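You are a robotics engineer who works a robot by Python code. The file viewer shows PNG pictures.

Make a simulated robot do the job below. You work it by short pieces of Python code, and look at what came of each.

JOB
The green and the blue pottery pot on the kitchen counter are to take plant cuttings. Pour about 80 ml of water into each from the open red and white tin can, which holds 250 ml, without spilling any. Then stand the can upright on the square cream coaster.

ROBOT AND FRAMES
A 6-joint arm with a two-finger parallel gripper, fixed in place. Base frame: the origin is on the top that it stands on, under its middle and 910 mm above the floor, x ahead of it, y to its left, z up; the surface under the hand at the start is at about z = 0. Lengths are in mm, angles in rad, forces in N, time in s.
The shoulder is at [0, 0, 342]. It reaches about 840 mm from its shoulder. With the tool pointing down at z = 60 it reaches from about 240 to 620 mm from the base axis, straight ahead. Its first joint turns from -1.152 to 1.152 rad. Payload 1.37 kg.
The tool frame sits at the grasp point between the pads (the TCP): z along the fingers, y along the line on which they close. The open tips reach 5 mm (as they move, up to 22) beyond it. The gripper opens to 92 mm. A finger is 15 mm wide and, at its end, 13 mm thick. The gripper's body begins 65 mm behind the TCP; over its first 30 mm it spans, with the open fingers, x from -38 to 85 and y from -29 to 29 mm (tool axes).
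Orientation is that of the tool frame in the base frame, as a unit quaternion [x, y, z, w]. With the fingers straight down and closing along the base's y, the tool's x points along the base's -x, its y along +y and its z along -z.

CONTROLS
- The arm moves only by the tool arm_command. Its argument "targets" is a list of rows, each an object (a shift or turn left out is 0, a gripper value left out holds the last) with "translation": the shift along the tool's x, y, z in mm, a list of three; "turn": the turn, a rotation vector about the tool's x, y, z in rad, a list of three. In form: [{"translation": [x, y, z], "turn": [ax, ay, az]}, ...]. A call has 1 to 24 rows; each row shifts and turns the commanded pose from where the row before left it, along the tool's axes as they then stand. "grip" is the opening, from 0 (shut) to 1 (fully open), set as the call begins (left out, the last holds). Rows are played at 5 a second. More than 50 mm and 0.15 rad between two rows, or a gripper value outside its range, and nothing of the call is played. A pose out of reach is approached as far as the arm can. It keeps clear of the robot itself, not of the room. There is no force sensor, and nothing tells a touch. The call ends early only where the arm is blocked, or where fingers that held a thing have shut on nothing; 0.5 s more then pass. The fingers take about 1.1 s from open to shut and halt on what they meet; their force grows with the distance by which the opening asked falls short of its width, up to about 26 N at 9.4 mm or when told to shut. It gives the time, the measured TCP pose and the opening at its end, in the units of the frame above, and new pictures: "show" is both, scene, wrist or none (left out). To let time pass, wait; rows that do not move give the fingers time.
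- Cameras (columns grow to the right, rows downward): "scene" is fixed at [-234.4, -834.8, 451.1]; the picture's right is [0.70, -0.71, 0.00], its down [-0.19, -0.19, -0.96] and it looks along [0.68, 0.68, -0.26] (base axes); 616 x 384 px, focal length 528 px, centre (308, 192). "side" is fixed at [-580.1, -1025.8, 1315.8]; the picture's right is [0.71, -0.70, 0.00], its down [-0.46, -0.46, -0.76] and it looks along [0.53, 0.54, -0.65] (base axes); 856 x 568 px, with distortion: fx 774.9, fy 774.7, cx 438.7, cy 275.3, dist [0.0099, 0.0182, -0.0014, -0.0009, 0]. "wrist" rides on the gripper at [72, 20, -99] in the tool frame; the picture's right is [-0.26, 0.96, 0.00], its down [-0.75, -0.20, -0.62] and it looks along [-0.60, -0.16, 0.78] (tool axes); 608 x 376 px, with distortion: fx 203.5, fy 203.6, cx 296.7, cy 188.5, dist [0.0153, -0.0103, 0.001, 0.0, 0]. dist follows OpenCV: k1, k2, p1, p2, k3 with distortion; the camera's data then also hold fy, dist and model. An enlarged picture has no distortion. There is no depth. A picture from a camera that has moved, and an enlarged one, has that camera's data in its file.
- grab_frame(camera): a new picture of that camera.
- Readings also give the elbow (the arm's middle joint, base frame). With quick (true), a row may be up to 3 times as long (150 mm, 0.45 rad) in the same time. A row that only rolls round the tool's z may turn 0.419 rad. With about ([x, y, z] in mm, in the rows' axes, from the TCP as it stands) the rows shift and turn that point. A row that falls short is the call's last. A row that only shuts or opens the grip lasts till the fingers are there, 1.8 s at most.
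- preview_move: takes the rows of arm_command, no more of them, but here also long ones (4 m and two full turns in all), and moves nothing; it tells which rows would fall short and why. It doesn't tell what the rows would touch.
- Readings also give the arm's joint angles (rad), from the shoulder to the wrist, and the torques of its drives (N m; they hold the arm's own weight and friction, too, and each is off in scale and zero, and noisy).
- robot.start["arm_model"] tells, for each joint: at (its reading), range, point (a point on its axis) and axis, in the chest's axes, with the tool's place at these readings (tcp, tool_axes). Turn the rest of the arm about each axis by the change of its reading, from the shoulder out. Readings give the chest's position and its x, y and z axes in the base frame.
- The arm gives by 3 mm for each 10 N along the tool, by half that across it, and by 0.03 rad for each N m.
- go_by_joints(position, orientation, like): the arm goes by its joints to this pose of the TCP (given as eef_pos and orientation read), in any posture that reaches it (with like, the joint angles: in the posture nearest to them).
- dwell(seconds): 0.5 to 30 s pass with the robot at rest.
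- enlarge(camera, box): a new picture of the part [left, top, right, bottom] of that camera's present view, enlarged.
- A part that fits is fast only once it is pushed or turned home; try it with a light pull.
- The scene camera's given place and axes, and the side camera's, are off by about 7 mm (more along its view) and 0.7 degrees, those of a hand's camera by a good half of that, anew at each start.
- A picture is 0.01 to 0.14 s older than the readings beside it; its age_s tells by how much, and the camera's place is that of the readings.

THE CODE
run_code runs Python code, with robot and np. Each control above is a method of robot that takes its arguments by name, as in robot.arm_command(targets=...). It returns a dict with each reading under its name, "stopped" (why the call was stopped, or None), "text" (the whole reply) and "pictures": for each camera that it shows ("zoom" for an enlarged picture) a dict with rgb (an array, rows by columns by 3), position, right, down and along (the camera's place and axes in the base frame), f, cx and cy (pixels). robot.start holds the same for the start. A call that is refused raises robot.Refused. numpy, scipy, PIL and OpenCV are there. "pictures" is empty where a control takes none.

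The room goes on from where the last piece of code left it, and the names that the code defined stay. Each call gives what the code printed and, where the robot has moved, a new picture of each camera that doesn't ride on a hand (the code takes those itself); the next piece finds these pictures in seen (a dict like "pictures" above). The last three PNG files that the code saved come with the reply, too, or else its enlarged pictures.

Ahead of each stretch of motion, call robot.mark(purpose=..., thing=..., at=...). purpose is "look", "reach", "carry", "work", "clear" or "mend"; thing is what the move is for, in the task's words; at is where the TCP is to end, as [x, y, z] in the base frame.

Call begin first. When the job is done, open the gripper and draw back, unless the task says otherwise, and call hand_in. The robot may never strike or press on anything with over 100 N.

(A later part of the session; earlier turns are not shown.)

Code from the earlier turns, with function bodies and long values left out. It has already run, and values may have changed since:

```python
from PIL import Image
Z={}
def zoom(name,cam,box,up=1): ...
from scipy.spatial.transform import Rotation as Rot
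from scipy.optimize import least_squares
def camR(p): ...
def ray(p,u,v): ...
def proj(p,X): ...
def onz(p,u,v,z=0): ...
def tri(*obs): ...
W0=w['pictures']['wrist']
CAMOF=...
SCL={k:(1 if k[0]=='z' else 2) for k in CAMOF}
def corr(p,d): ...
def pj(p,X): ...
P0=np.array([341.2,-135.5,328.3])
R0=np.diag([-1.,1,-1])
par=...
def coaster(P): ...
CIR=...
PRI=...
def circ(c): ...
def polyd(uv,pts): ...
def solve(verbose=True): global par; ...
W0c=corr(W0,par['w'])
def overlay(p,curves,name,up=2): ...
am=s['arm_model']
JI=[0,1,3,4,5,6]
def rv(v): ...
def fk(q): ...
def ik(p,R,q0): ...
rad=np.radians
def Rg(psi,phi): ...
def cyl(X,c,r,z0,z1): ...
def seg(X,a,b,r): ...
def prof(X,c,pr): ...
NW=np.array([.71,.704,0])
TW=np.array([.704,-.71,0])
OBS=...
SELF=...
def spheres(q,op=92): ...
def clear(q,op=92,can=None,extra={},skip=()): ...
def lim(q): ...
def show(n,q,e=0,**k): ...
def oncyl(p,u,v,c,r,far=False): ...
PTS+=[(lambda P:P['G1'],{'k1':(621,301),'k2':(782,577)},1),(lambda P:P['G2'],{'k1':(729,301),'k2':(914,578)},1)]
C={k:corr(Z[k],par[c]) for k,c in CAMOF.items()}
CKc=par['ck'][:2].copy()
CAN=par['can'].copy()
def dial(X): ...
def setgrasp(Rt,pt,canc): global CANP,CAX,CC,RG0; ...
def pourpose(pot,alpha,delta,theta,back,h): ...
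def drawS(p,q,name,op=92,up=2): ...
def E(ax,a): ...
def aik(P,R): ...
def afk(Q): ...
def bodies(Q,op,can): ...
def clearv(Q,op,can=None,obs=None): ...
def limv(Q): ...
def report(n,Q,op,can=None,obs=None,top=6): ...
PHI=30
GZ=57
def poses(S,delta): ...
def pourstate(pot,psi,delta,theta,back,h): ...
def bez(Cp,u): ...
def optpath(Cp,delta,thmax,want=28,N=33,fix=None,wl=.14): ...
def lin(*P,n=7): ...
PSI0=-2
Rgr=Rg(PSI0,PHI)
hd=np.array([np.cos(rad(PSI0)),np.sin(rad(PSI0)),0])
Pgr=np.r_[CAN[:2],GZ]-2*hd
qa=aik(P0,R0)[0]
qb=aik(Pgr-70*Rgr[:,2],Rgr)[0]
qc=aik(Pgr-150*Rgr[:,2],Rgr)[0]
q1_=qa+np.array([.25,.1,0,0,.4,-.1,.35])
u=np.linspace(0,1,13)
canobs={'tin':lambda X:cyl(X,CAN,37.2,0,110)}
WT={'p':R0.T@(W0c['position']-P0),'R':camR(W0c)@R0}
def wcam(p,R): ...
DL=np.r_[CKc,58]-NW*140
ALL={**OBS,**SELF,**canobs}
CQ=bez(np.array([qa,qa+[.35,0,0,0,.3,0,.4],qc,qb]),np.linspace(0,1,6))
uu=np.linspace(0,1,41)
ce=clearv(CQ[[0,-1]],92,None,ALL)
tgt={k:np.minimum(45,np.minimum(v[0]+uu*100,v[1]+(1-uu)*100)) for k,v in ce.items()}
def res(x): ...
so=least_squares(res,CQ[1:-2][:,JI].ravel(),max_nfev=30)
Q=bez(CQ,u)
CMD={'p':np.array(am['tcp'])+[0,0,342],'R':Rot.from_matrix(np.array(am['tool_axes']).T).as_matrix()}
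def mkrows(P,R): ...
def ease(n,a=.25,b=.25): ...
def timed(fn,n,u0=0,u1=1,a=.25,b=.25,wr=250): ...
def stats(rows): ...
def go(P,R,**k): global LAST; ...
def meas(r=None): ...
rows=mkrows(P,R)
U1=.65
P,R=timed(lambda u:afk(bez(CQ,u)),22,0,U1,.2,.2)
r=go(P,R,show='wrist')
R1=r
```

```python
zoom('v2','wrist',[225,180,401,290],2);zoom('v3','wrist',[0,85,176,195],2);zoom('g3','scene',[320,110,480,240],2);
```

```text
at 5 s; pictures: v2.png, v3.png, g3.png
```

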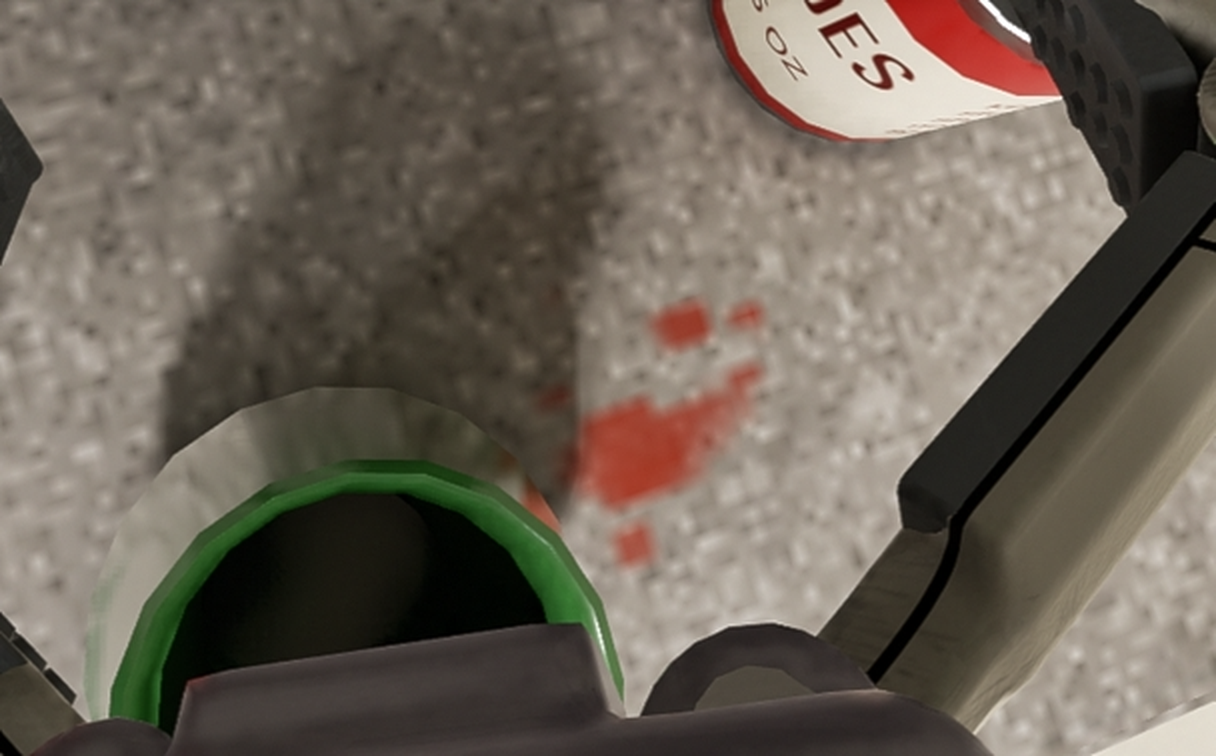

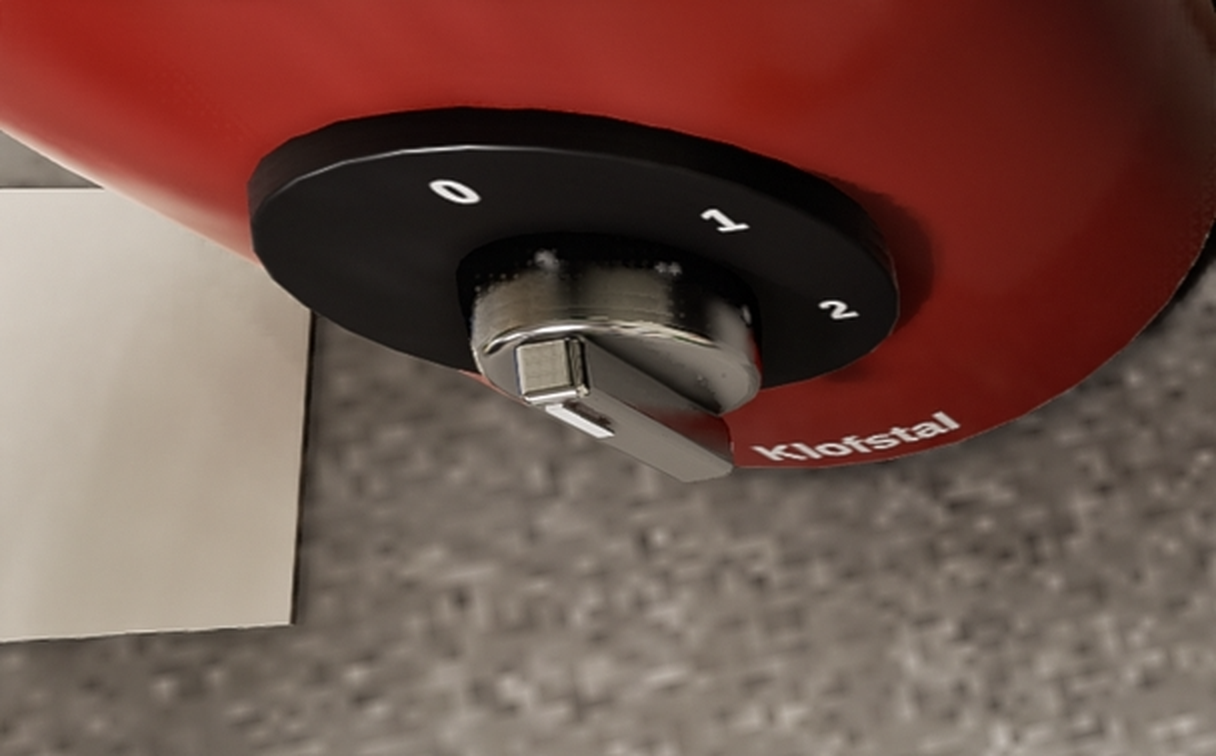

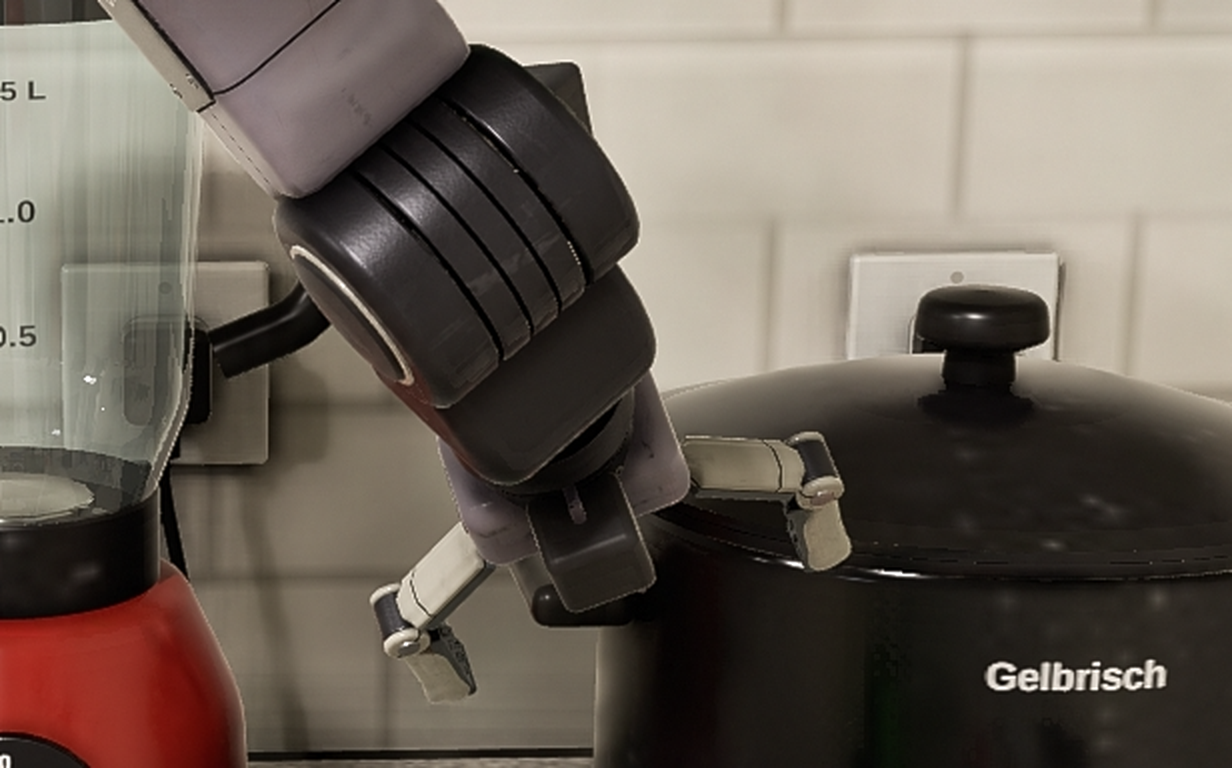

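```python
CAMOF.update(v1='w',v2='w',v3='w',g3='sc',u3='sc');SCL.update(v1=2,v2=2,v3=2,g3=2,u3=2)
VIEW={k:'e0' for k in('w1','w2','w3','kw')};VIEW.pop('w3');VIEW.update(v1='e1',v2='e1',v3='e1')
def addview(n):
    par[n]=np.zeros(6);PRI.append(lambda P,n=n:P[n]/[.4,.4,.4,.0015,.0015,.0015])
addview('e0');addview('e1')
def cams(P):return {k:corr(Z[k],P[c]+(P[VIEW[k]] if k in VIEW else 0)) for k,c in CAMOF.items()}
def solve(pr=None):
    global par,C
    keys=list(par);ix=np.cumsum([0]+[len(par[k]) for k in keys])
    un=lambda x:{k:x[ix[i]:ix[i+1]] for i,k in enumerate(keys)}
    def res(x,show=False):
        P=un(x);C=cams(P);r=[]
        for f,o,sg in PTS:
            X=f(P)
            for k,uv in o.items():
                r.append((pj(C[k],X)[0]-np.array(uv)/SCL[k])/sg)
                if show and abs(r[-1]).max()>1.7:print('pt',k,uv,r[-1]*sg)
        for f,o,sg in CIR:
            c=f(P);X=circ(c) if np.ndim(c)==1 else c
            for k,uv in o.items():
                r.append(polyd(pj(C[k],X),np.array(uv)/SCL[k])/sg)
                if show and abs(r[-1]).max()>1.8:print('cir',k,r[-1]*sg)
        for f in PRI:r.append(f(P))
        return np.concatenate(r)
    so=least_squares(res,np.concatenate([par[k] for k in keys]),x_scale='jac',ftol=1e-5);par=un(so.x)
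    sd=un(np.sqrt(np.diag(np.linalg.pinv(so.jac.T@so.jac))));res(so.x,True);print('cost',so.cost,len(so.fun));C=cams(par)
    with np.printoptions(precision=4):
        for k in (pr or keys):print(k,par[k],'+-',sd[k].round(4))
PTS[8][1]['v3']=(293,623);PTS[10][1]['v2']=(682,325);PTS[11][1]['v2']=(746,317);PTS[12][1]['v2']=(797,80);PTS[13][1]['v2']=(884,73);PTS[16][1]['v1']=(921,36)
par.update(O0=np.array([590,-424,84.]),B0=np.array([405,-160,110.]),B2=np.array([420,-175,80.]))
PTS+=[(lambda P:P['O0'],{'v1':(797,284),'c2':(765,160)},1.5),(lambda P:P['B0'],{'v3':(455,191),'u3':(289,555)},1),(lambda P:P['B2'],{'v3':(839,310),'u3':(335,629)},1)]
p1,r1=meas(R1)
PTS+=[(lambda P:p1+r1@(P['piv']*[-1,1,1]),{'g3':(823,497)},3),(lambda P:p1+r1@(P['piv']*[-1,-1,1]),{'g3':(408,648)},3)]
CIR[2][1]['v1']=[(950,365),(1050,385),(1130,450),(1180,550),(1185,640),(860,400),(805,460),(786,540),(800,640),(850,715)]
CIR[4][1]['v2']=[(112,690),(145,602),(200,535),(270,485),(350,461),(430,461),(500,488),(560,537),(603,605),(623,680)]
solve(['sc','sd','w','coa','can','grn','blu','ck','O0'])
CKc=par['ck'][:2].copy();GRN=par['grn'].copy();BLU=par['blu'].copy();CAN=par['can'].copy();COA=par['coa'][:2].copy()
def onplane(p,u,v,n,d0):
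    o,d=ray(p,u,v);return o+d*(d0-n@o)/(n@d)
for uv,off in[((722,483),-3),((785,425),-3),((818,420),3),((775,380),-3),((678,432),-14),((560,385),-37)]:
    X=onplane(C['v1'],uv[0]/2,uv[1]/2,TW,TW@par['O0']+off);print(uv,X,'out %.1f'%(-(X-np.r_[CKc,0])@NW))
print('O0 out',-(par['O0']-np.r_[CKc,0])@NW,(par['O0']-np.r_[CKc,0])@TW)
print('water',[oncyl(C['v1'],u/2,v/2,CAN[:2],36,True)[2].round(1) for u,v in [(815,470),(860,473),(905,490)]],[oncyl(C['c2'],u/2,v/2,CAN[:2],36,True)[2].round(1) for u,v in [(660,381),(750,366),(840,378),(920,414),(975,458)]])
print('green neck',[np.linalg.norm(onz(C['v2'],u/2,v/2,GRN[3]-10)[:2]-GRN[:2]).round(1) for u,v in[(160,690),(230,550),(350,493),(460,515),(545,610)]])
```

```text
cir c1 [ 0.7  0.4 -1.1  1.6  3.6  1.9 -1.2 -0.3 -1.   2.4  0.8  0.8]
cost 32.01736830832948 306
sc [ 1.6668 -3.6166  1.9339  0.0039 -0.007   0.0117] +- [2.1926 2.0361 1.1732 0.0022 0.0023 0.0012]
sd [ 1.0353  5.0052 -2.4024 -0.0075  0.0056 -0.0051] +- [2.9107 2.8981 1.7149 0.0017 0.0017 0.0015]
w [ 1.8668 -0.5677 -3.5326  0.004   0.0054  0.0027] +- [0.3567 0.5747 0.5662 0.0021 0.0017 0.0021]
coa [333.7213 -17.2015  94.781    0.6187   0.586 ] +- [0.6636 0.6692 0.2757 0.0032 0.6593]
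can [ 543.8831 -466.8276   36.8382  110.0462] +- [0.6936 0.5718 0.1418 0.3465]
grn [ 359.6608 -420.3102   40.1013   96.0223] +- [0.645  0.5673 0.3016 0.6973]
blu [305.3032 147.7702  40.3186  77.5721] +- [1.1858 1.4581 0.3911 1.3615]
ck [ 680.2465 -337.342   122.5749  191.208 ] +- [1.6551 1.118  0.6687 1.0238]
O0 [ 594.6821 -422.8969   79.9149] +- [1.213  0.7091 1.192 ]
(722, 483) [ 575.8 -437.4   37.9] out 144.5
(785, 425) [ 576.8 -436.4   66.1] out 143.2
(818, 420) [ 580.4 -441.3   67.9] out 144.1
(775, 380) [ 583.  -430.3   67.7] out 134.5
(678, 432) [ 575.4 -422.3   46.5] out 134.2
(560, 385) [ 569.2 -396.    48.6] out 120.1
O0 out 120.98138864556547 0.5065969923911795
water [np.float64(63.6), np.float64(64.3), np.float64(64.3)] [np.float64(64.7), np.float64(64.9), np.float64(65.0), np.float64(64.7), np.float64(64.6)]
green neck [np.float64(32.9), np.float64(33.7), np.float64(33.7), np.float64(33.1), np.float64(32.6)]
at 5 s; pictures: none, as the robot has not moved
```

```python
def dial(X):
    Y=X-np.r_[CKc,52];Y=np.c_[Y@TW,Y[:,2],-(Y@NW)]
    return np.min([cyl(Y,(0,0),37,100,122),cyl(Y,(0,0),15.5,100,135),seg(Y,[0,-14,140.5],[0,14,140.5],4.5)],0)
OBS['dial']=dial;ALL={**OBS,**SELF,**canobs}
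for psi in(-8,-5,-2,0):
    Rx=Rg(psi,PHI);h_=np.array([np.cos(rad(psi)),np.sin(rad(psi)),0]);Px=np.r_[CAN[:2],GZ]-1*h_
    for op in(92,74):report(f'{psi} {op}',aik(Px,Rx),op,None,{**OBS,**SELF},top=3)
PSI0=-3;Rgr=Rg(PSI0,PHI);hd=np.array([np.cos(rad(PSI0)),np.sin(rad(PSI0)),0]);Pgr=np.r_[CAN[:2],GZ]-1*hd
up=np.array([0,0,1.]);Ppre=Pgr-52*hd+42*up
from scipy.spatial.transform import Slerp
def cart(Cp,Ra,Rb,rf=lambda u:u):
    sl=Slerp([0,1],Rot.from_matrix([Ra,Rb]));return lambda u:(bez(np.array(Cp,float),u),sl(np.clip(rf(np.asarray(u)),0,1)).as_matrix())
f2=cart([CMD['p'],CMD['p']+[12,-45,-25],Ppre-28*hd+28*up,Ppre],CMD['R'],Rgr,lambda u:1-(1-u)**1.6)
report('in',aik(*f2(np.linspace(0,1,41))),92,None,ALL)
f3=cart([Ppre,Pgr],Rgr,Rgr);report('last',aik(*f3(np.linspace(0,1,21))),92,None,ALL)
P,R=timed(f2,10,a=.3,b=.4);rows=mkrows(np.r_[P,[Pgr]],np.r_[R,[Rgr]]);stats(rows[:-1]);print(robot.preview_move(targets=rows)['text'])
```

```text
-8 92 lim [0.25, 0.54, 0.79, 1.12, 1.38, 2.06] [(9, 'green', 'hand', 0), (18, 'dial', 'finger', 0), (19, 'green', 'fore', 0)]
-8 74 lim [0.25, 0.54, 0.79, 1.12, 1.38, 2.06] [(9, 'green', 'hand', 0), (11, 'dial', 'finger', 0), (19, 'green', 'fore', 0)]
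-5 92 lim [0.24, 0.52, 0.73, 1.22, 1.34, 1.98] [(10, 'green', 'hand', 0), (19, 'green', 'fore', 0), (20, 'dial', 'finger', 0)]
-5 74 lim [0.24, 0.52, 0.73, 1.22, 1.34, 1.98] [(10, 'green', 'hand', 0), (13, 'dial', 'finger', 0), (19, 'green', 'fore', 0)]
-2 92 lim [0.23, 0.49, 0.66, 1.32, 1.3, 1.91] [(12, 'green', 'hand', 0), (20, 'green', 'fore', 0), (22, 'dial', 'finger', 0)]
-2 74 lim [0.23, 0.49, 0.66, 1.32, 1.3, 1.91] [(12, 'green', 'hand', 0), (16, 'dial', 'finger', 0), (20, 'green', 'fore', 0)]
0 92 lim [0.22, 0.46, 0.6, 1.38, 1.26, 1.86] [(13, 'green', 'hand', 0), (20, 'green', 'fore', 0), (23, 'dial', 'finger', 0)]
0 74 lim [0.22, 0.46, 0.6, 1.38, 1.26, 1.86] [(13, 'green', 'hand', 0), (17, 'dial', 'finger', 0), (20, 'green', 'fore', 0)]
in lim [0.13, 0.72, 1.08, 1.15, 1.12, 2.19] [(18, 'green', 'hand', 40), (30, 'tin', 'finger', 40), (50, 'green', 'finger', 31), (61, 'tin', 'hand', 40), (62, 'green', 'fore', 40), (71, 'cooker', 'finger', 40)]
last lim [0.16, 0.5, 0.68, 1.15, 1.25, 1.94] [(4, 'tin', 'hand', 20), (7, 'tin', 'finger', 20), (11, 'green', 'hand', 20), (19, 'green', 'fore', 20), (21, 'dial', 'finger', 20), (25, 'cooker', 'finger', 20)]
10 rows, max 23.8 mm 0.13 rad
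every row is in reach
at 5 s; pictures: scene, side
```

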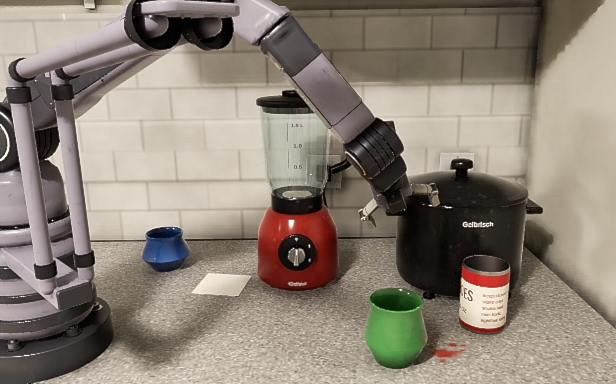

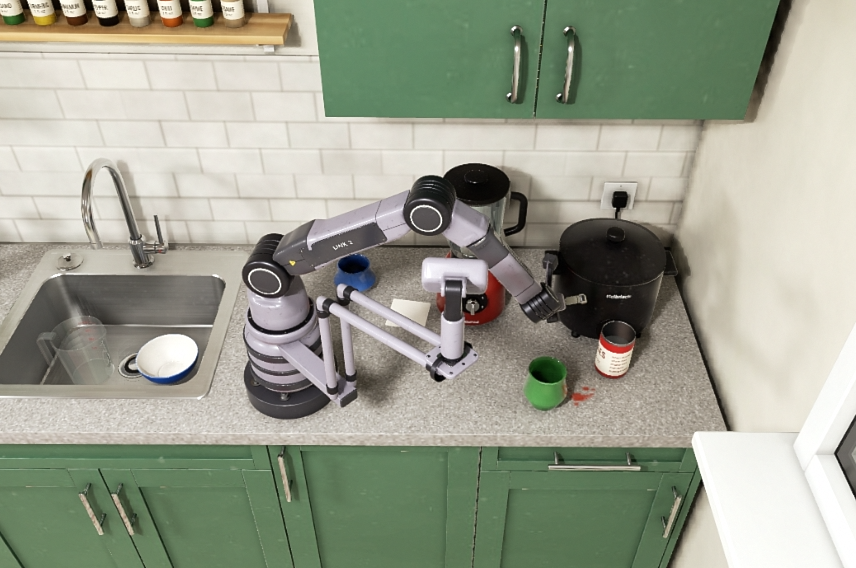

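```python
SAG=np.array([1.,0,2.])
f2=cart([CMD['p'],CMD['p']+[12,-45,-25],Ppre-28*hd+30*up,Ppre+SAG],CMD['R'],Rgr,lambda u:1-(1-u)**1.6)
P,R=timed(f2,10,a=.3,b=.4)
robot.mark(purpose='reach',thing='red and white tin can',at=Pgr.round(1).tolist())
R2=go(P,R,show='wrist')
zoom('x1','wrist',[200,70,440,220],2)
overlay(corr(Z['x1'],par['w']),[circ(CAN)[::3],circ((*CAN[:2],36,64.5))[::3]],'x1o')
zoom('x2','scene',[320,200,560,370],2);
```

```text
10 rows, max 23.6 mm 0.13 rad
t: 7.1
eef_pos: [492.3, -464.5, 100.5]
orientation: [0.865, -0.024, 0.501, 0.011]
opening: 92.1
joint angles: [0.955, 1.34, 0.0, 1.105, 1.7, 0.757, 0.831]
joint torques: [0.04, -15.98, -0.31, -2.44, 0.49, 0.33, -0.1]
elbow: [204.2, -291.4, 392.0]
joints allow a turn about the tool's z of: [2.094, -3.84]
chest position: [0.2, 0.4, 341.9]
chest axes: [[1.0, 0.0, 0.0], [0.0, 1.0, 0.0], [0.0, 0.0, 1.0]]
stopped None err [ 0.3 -0.4 -0.5] [0.28, -0.17, -0.01]
at 7 s; pictures: scene, side, x1.png, x1o.png, x2.png
```

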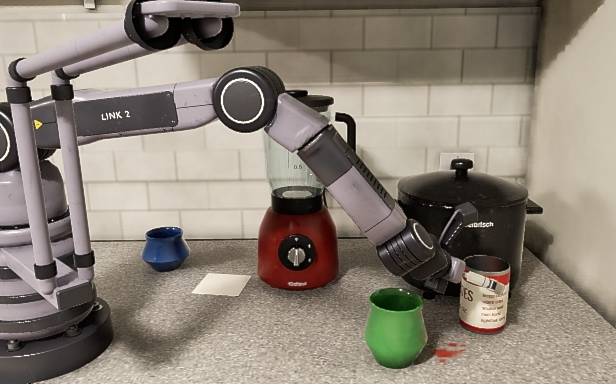

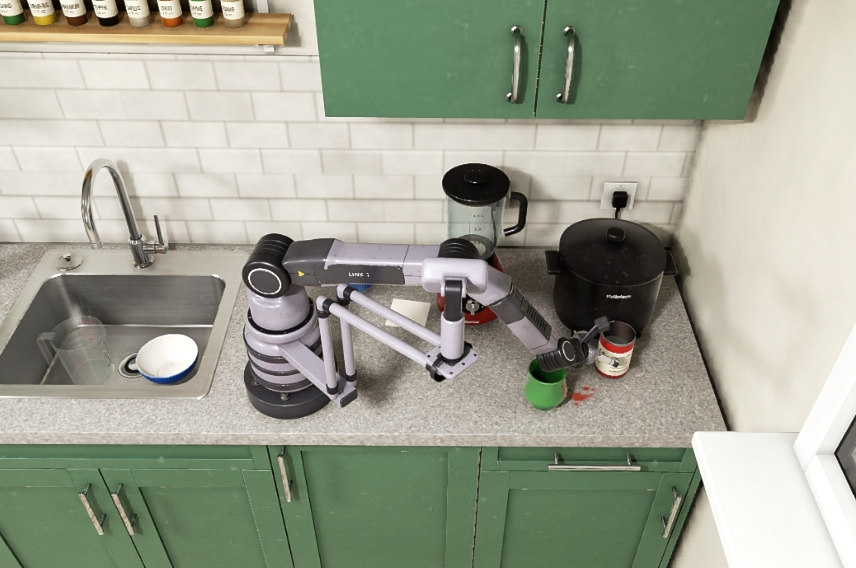

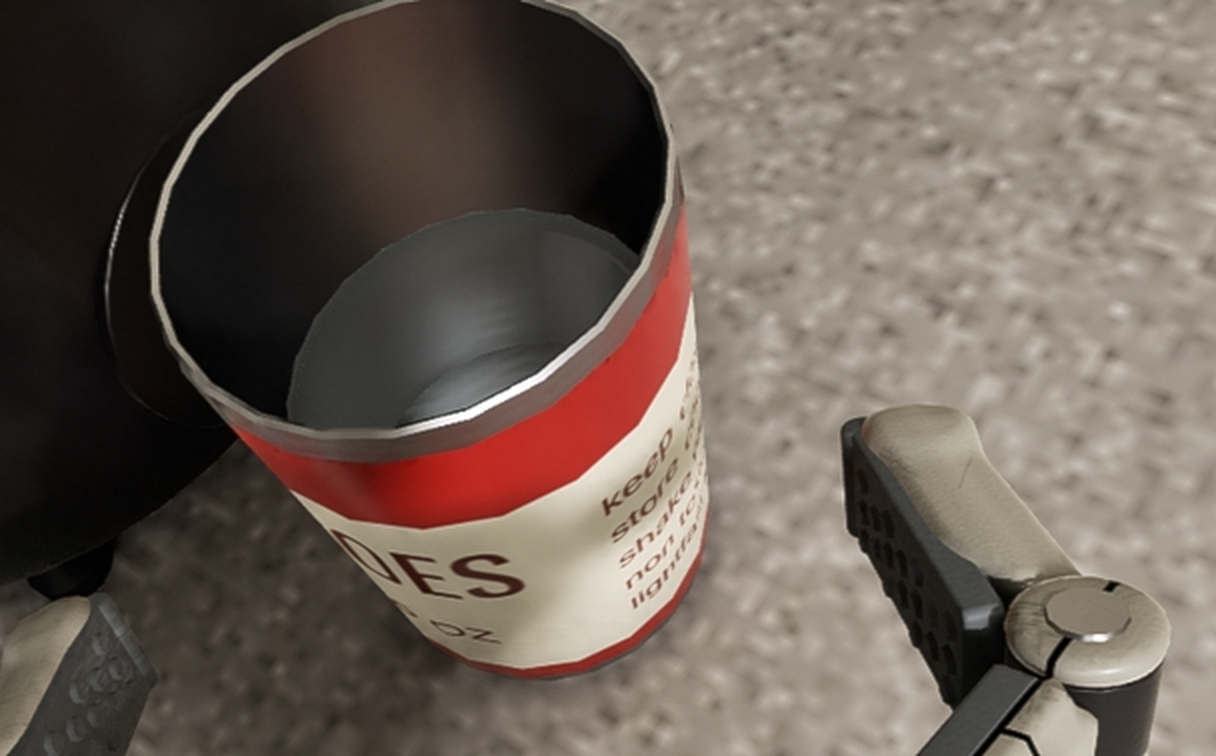

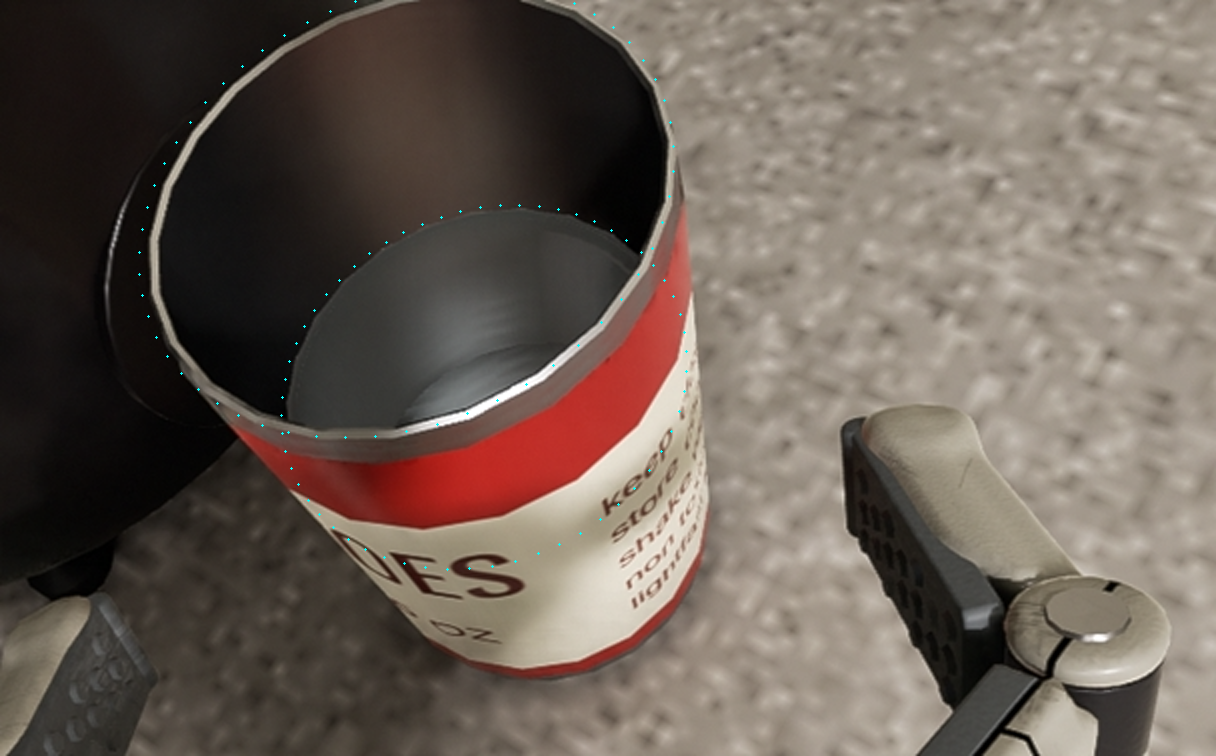

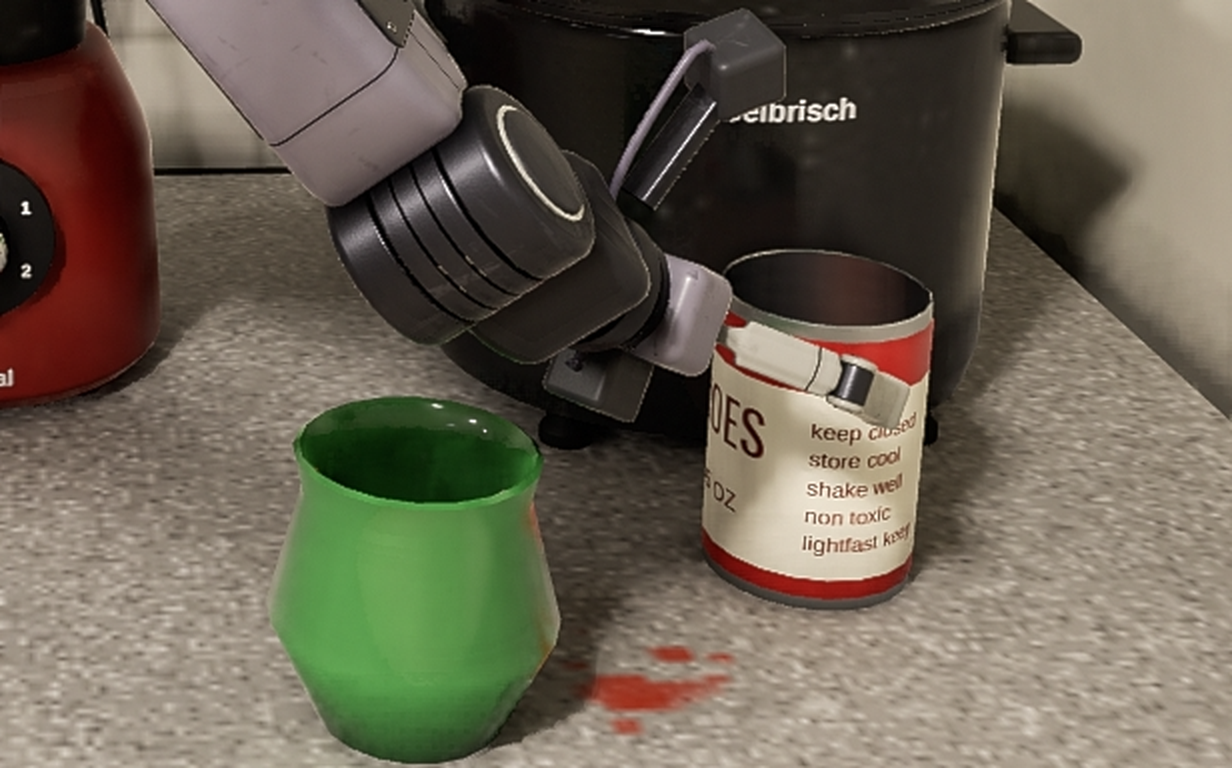

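```python
zoom('x3','wrist',[180,55,440,215],2)
CAMOF.update(x1='w');SCL.update(x1=2);VIEW.update(x1='e2');addview('e2')
par['rb']=np.array([37.]);CIR[3]=(lambda P:(*P['can'][:2],P['rb'][0],0),CIR[3][1],2)
CIR[2][1]['x1']=[(380,1),(300,34),(235,84),(185,145),(155,215),(151,285),(175,360),(235,414),(310,437),(400,437),(470,420),(545,379),(610,320),(655,255),(675,180),(665,105),(625,45),(570,9)]
PTS[12][1]['x1']=(499,641);PTS[13][1]['x1']=(488,577)
solve(['w','can','rb','grn','blu','coa'])
CAN=par['can'].copy();Pgr=np.r_[CAN[:2],GZ]-1*hd
f3=cart([CMD['p'],Pgr+[0,0,1.5]],Rgr,Rgr)
P,R=timed(f3,7,a=.35,b=.55)
R3=go(P,R,show='wrist')
zoom('y1','wrist',[140,70,520,305],2);zoom('x2','scene',[320,200,560,370],2);
```

```text
cost 33.00653314346441 334
w [ 1.7864 -0.6883 -3.5438  0.004   0.0055  0.0021] +- [0.3512 0.5077 0.5403 0.002  0.0017 0.002 ]
can [ 544.0924 -466.8668   36.7379  109.3178] +- [0.5777 0.4166 0.1309 0.4267]
rb [37.6657] +- [0.4082]
grn [ 359.5109 -420.3505   40.1124   95.7123] +- [0.5983 0.5071 0.3012 0.6977]
blu [305.0374 147.5561  40.2884  77.5986] +- [1.1692 1.458  0.3909 1.3575]
coa [333.447  -17.3007  94.7685   0.6182   0.4745] +- [0.6468 0.6604 0.2704 0.0032 0.6578]
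7 rows, max 15.7 mm 0.0 rad
t: 8.9
eef_pos: [542.8, -466.4, 57.7]
orientation: [0.865, -0.023, 0.501, 0.011]
opening: 92.1
joint angles: [0.887, 1.564, 0.0, 0.712, 1.562, 0.7, 1.08]
joint torques: [0.0, -15.52, -0.49, -2.96, 0.62, 0.23, -0.12]
elbow: [223.7, -278.8, 311.7]
joints allow a turn about the tool's z of: [1.92, -4.014]
chest position: [0.2, 0.4, 341.9]
chest axes: [[1.0, 0.0, 0.0], [0.0, 1.0, 0.0], [0.0, 0.0, 1.0]]
stopped None err [-0.3  0.4 -0.8] [0.22, -0.16, 0.09]
at 9 s; pictures: scene, side, x3.png, y1.png, x2.png
```

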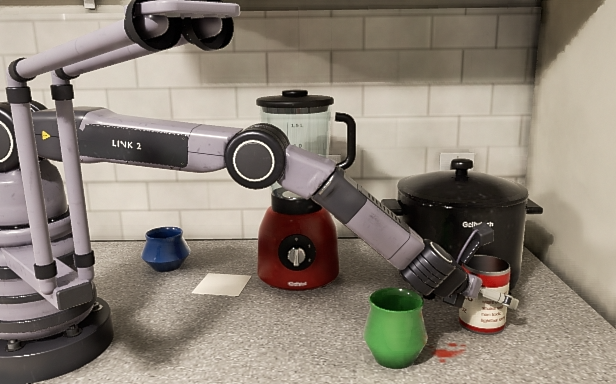

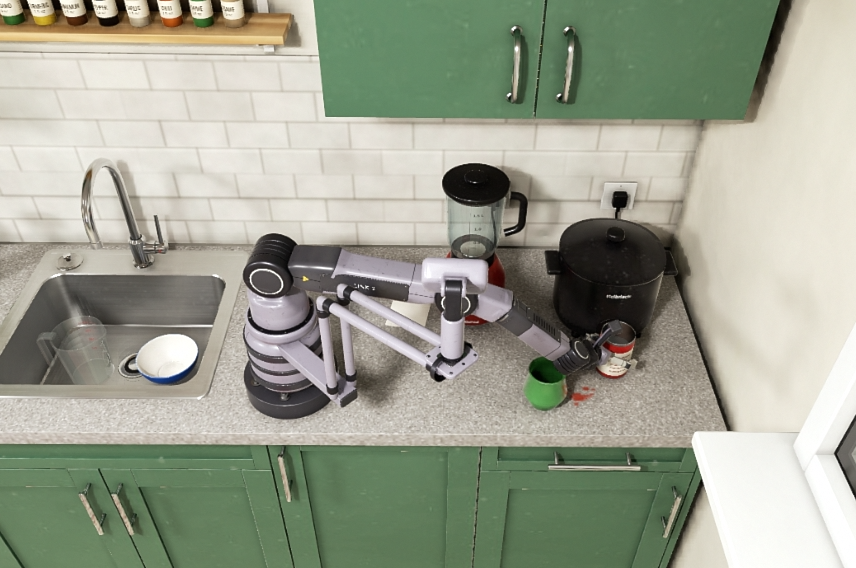

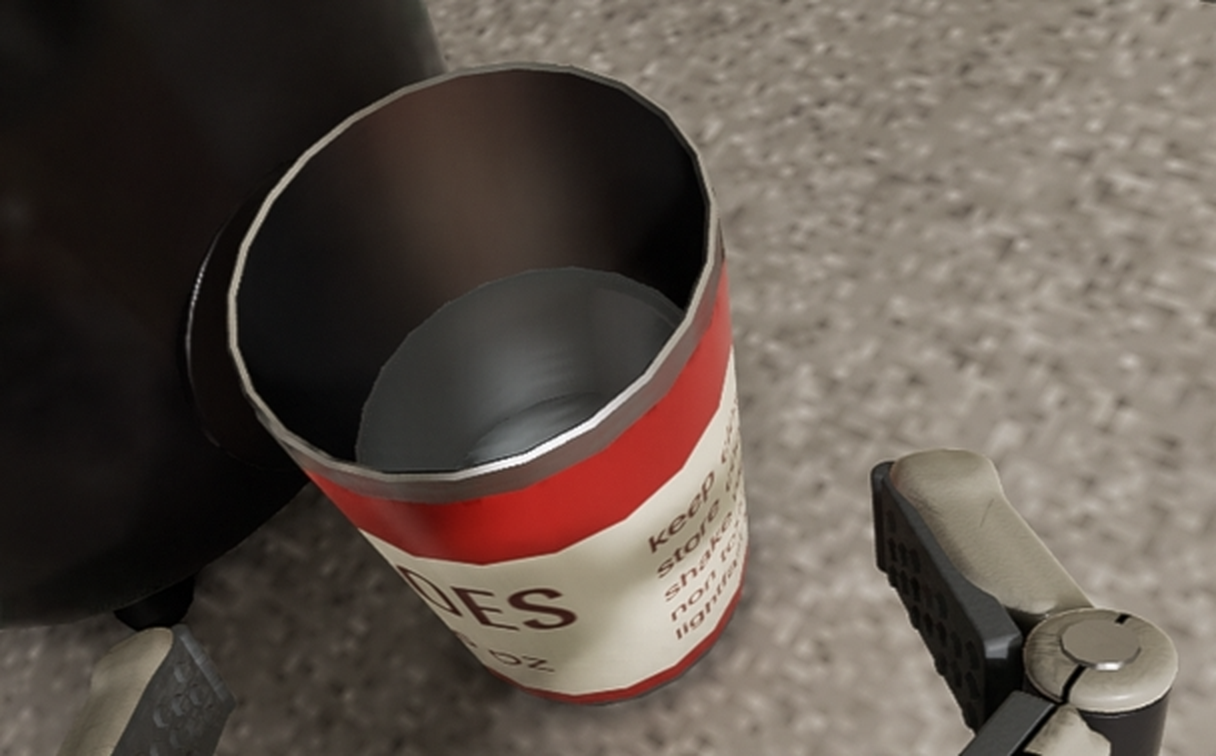

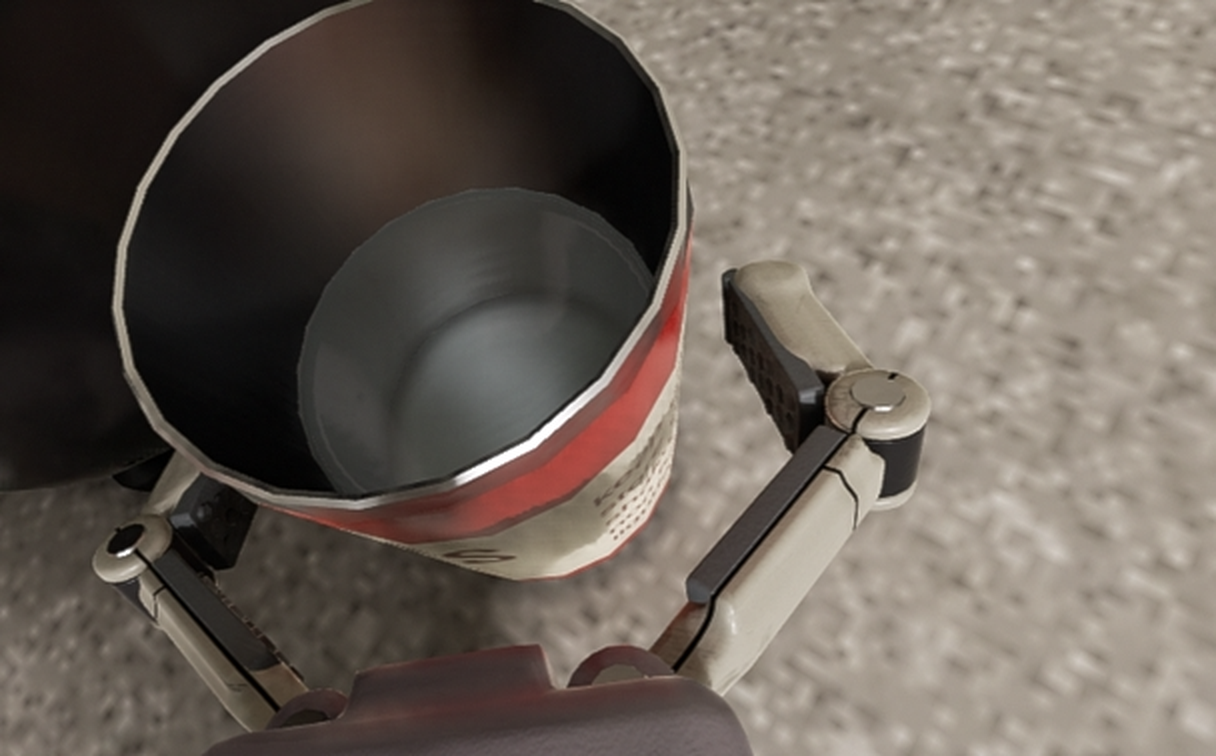

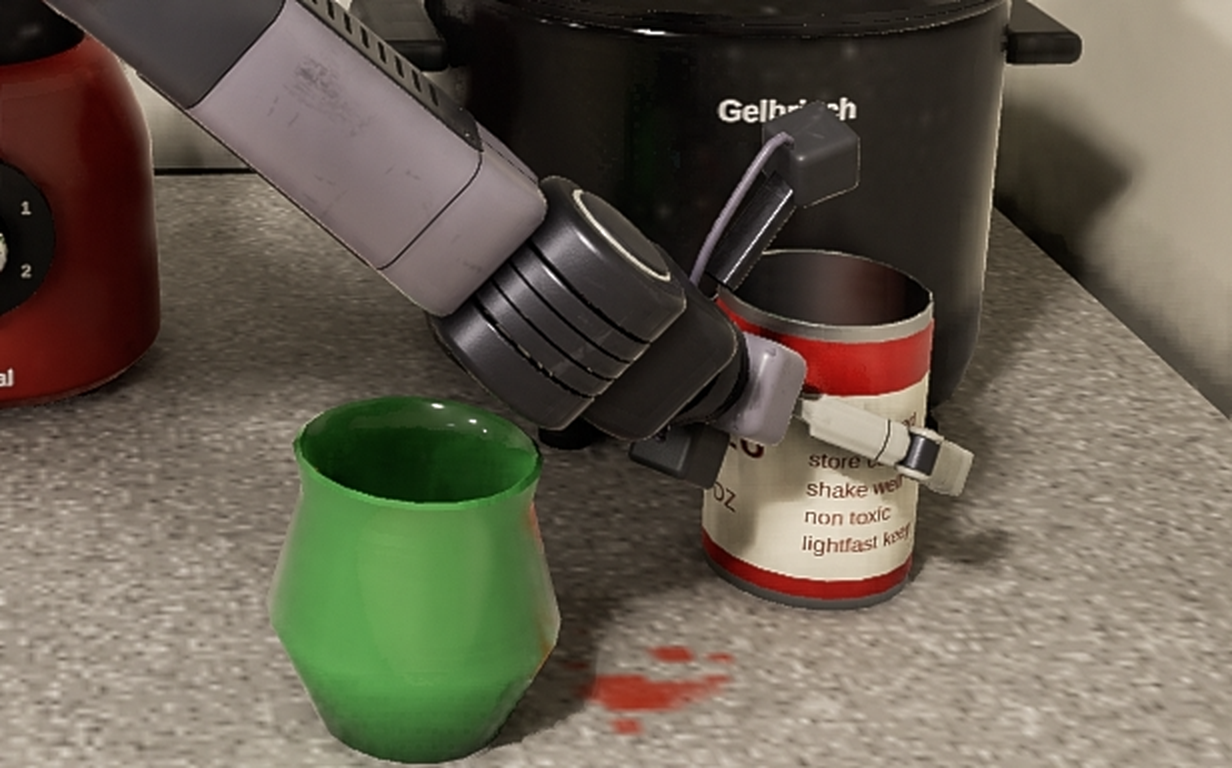

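```python
BOX=[110,50,430,248]
zoom('r0','wrist',BOX,2)
R4=go([CMD['p']],[CMD['R']],grip=0.0)
zoom('r1','wrist',BOX,2);zoom('y1','wrist',[140,70,520,305],2);
```

```text
1 rows, max 0.0 mm 0.0 rad
t: 10.2
eef_pos: [542.8, -466.4, 57.5]
orientation: [0.865, -0.023, 0.501, 0.011]
opening: 72.3
joint angles: [0.887, 1.564, 0.0, 0.712, 1.562, 0.7, 1.08]
joint torques: [0.22, -15.47, -0.86, -3.36, 0.51, 0.29, -0.09]
elbow: [223.7, -278.8, 311.7]
joints allow a turn about the tool's z of: [1.92, -4.014]
chest position: [0.2, 0.4, 341.9]
chest axes: [[1.0, 0.0, 0.0], [0.0, 1.0, 0.0], [0.0, 0.0, 1.0]]
stopped None err [-0.3  0.4 -1. ] [0.22, -0.16, 0.09]
at 10 s; pictures: scene, side, r0.png, r1.png, y1.png
```

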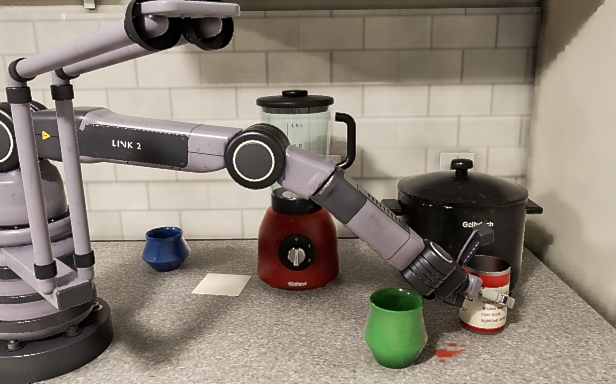

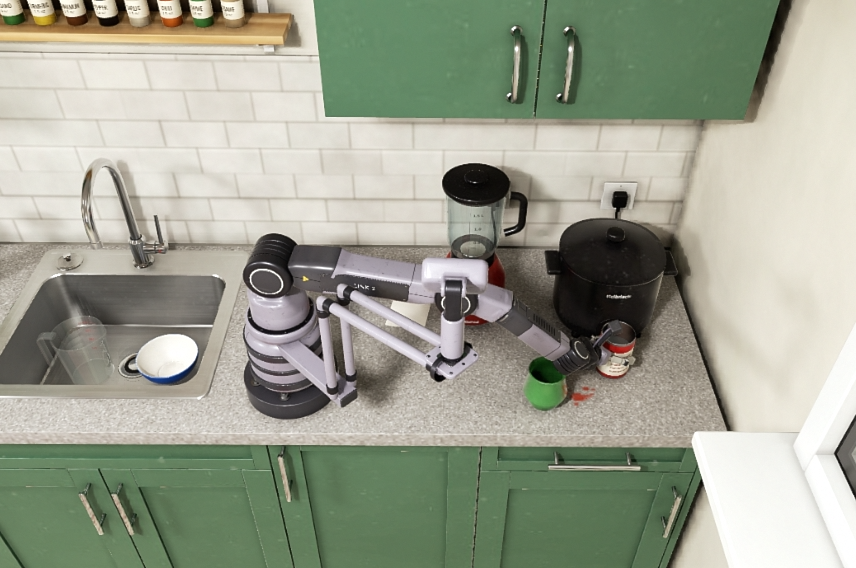

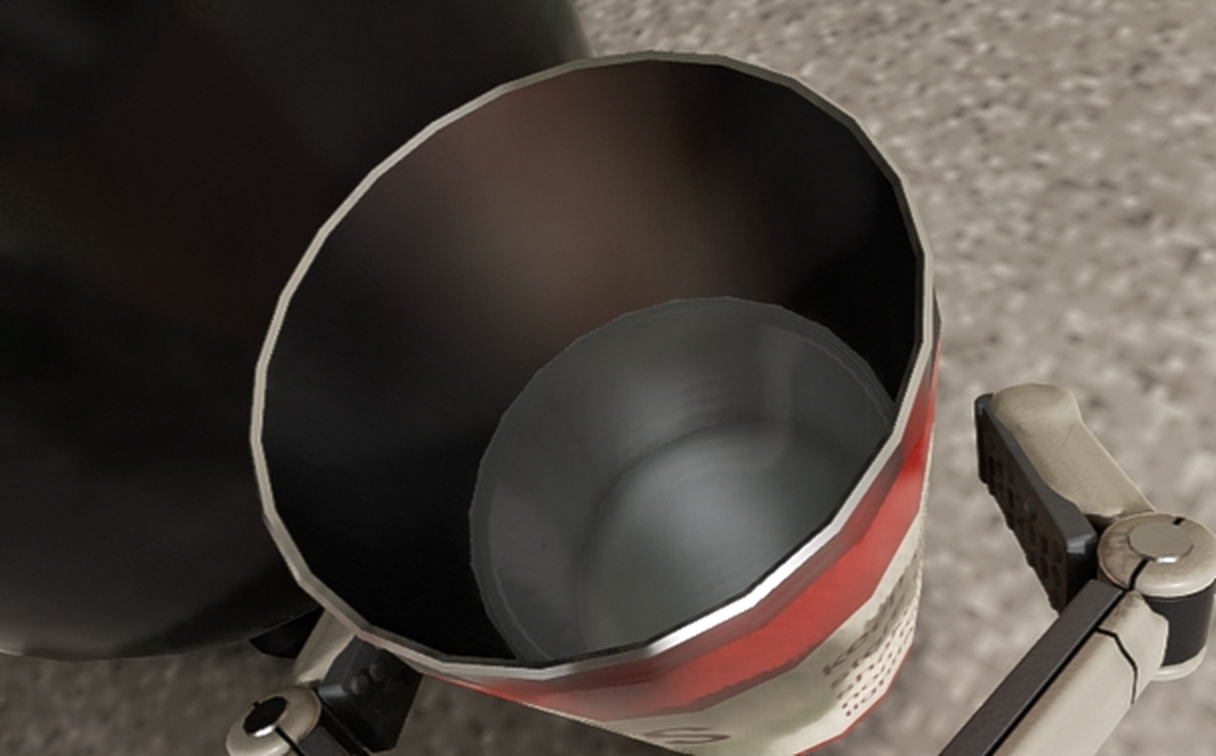

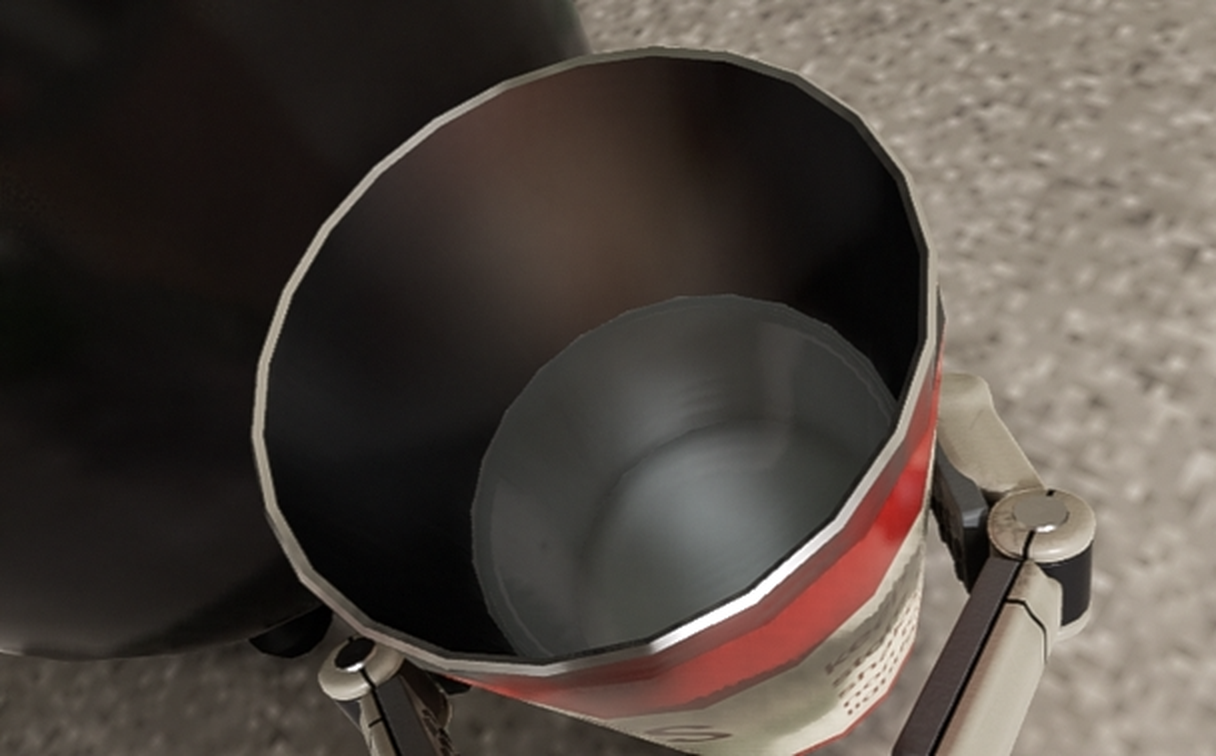

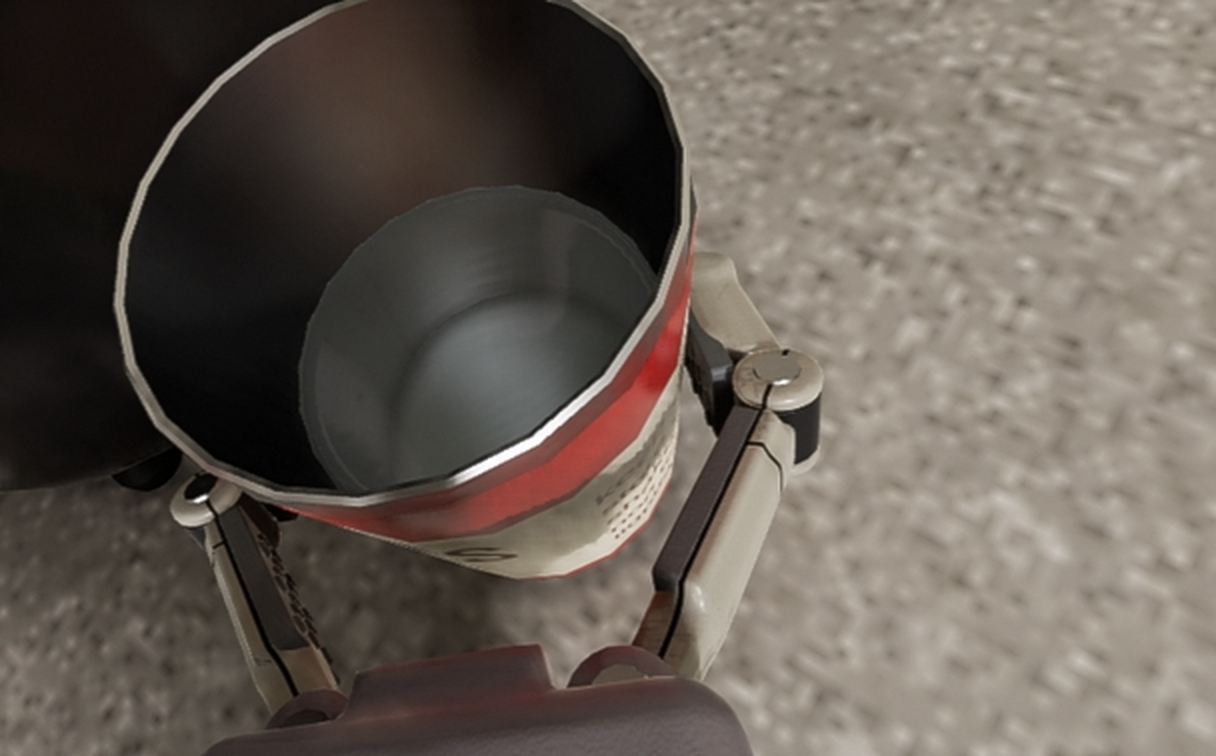

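```python
CAMOF.update(r0='w',x3='w');SCL.update(r0=2,x3=2);VIEW.update(r0='e3',x3='e2');addview('e3')
par.update(ri=np.array([35.8]),wat=np.array([35.5,64.]),bot=np.array([3.]))
RIMV=[(655,60),(725,67),(790,91),(848,131),(893,187),(919,257),(919,341),(893,433),(832,523),(745,594),(647,642),(545,662),(450,656),(370,626),(310,574),(276,510),(262,441),(267,371),(291,301),(329,237),(380,178),(440,130),(509,93),(582,69)]
CIR+=[(lambda P:(*P['can'][:2],P['ri'][0],P['can'][3]),{'r0':RIMV},1.5),
(lambda P:(*P['can'][:2],*P['wat']),{'r0':[(470,515),(478,465),(503,412),(540,367),(588,331),(640,307),(700,297),(755,299),(812,320),(862,357),(890,395),(474,570),(492,622)],'x3':[(357,440),(367,395),(390,350),(425,315),(470,289),(520,271),(580,267),(630,278),(675,302)],'c2':[(660,381),(750,366),(840,378),(920,414),(975,458)]},1.5),
(lambda P:(*P['can'][:2],P['wat'][0],P['bot'][0]),{'r0':[(592,520),(625,472),(680,436),(740,424)]},4)]
solve(['w','e3','can','rb','ri','wat','bot','grn','blu','coa'])
CAN=par['can'].copy();GRN=par['grn'].copy();BLU=par['blu'].copy();COA=par['coa'][:2].copy()
def vol(theta,r=35.7,H=107.6,head=0):
    x=np.linspace(-r,r,2001);t=rad(theta);h=np.clip(H+head/np.cos(t)-(r-x)*np.tan(t),0,H);return (2*np.sqrt(r*r-x*x)*h).sum()*(x[1]-x[0])/1000
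from scipy.optimize import brentq
for r_ in(35.3,35.7,36.2):
    H_=CAN[3]-par['wat'][1]+250000/np.pi/r_**2
    print(r_,round(H_,1),[[round(brentq(lambda t:vol(t,r_,H_,hd_)-V,20,88),1) for V in(250,170,90)] for hd_ in(0,1,2)])
```

```text
cost 39.787894834662524 395
w [ 1.5905 -0.7175 -3.5756  0.0039  0.0068  0.0015] +- [0.3289 0.4605 0.5255 0.0018 0.0015 0.0019]
e3 [-0.0223  0.1939  0.0613 -0.0003  0.0009 -0.0003] +- [0.2907 0.3054 0.3846 0.0014 0.0014 0.0015]
can [ 544.4165 -466.8792   36.7764  109.3089] +- [0.5393 0.3519 0.127  0.419 ]
rb [37.6106] +- [0.3991]
ri [35.5698] +- [0.2938]
wat [35.2156 65.1974] +- [0.4324 0.792 ]
bot [20.0401] +- [2.1359]
grn [ 359.7131 -420.3872   40.1085   95.7086] +- [0.5798 0.4924 0.3012 0.6934]
blu [304.9537 147.5273  40.2881  77.4833] +- [1.1522 1.4536 0.3911 1.3546]
coa [333.5016 -17.3887  94.823    0.6191   0.3791] +- [0.6272 0.6525 0.2675 0.0031 0.6546]
35.3 108.0 [[51.3, 61.7, 71.9], [52.3, 62.6, 72.7], [53.4, 63.5, 73.6]]
35.7 106.6 [[51.0, 61.3, 71.6], [52.0, 62.2, 72.4], [53.0, 63.1, 73.3]]
36.2 104.8 [[50.6, 60.9, 71.2], [51.6, 61.7, 72.1], [52.6, 62.6, 73.0]]
at 10 s; pictures: none, as the robot has not moved
```

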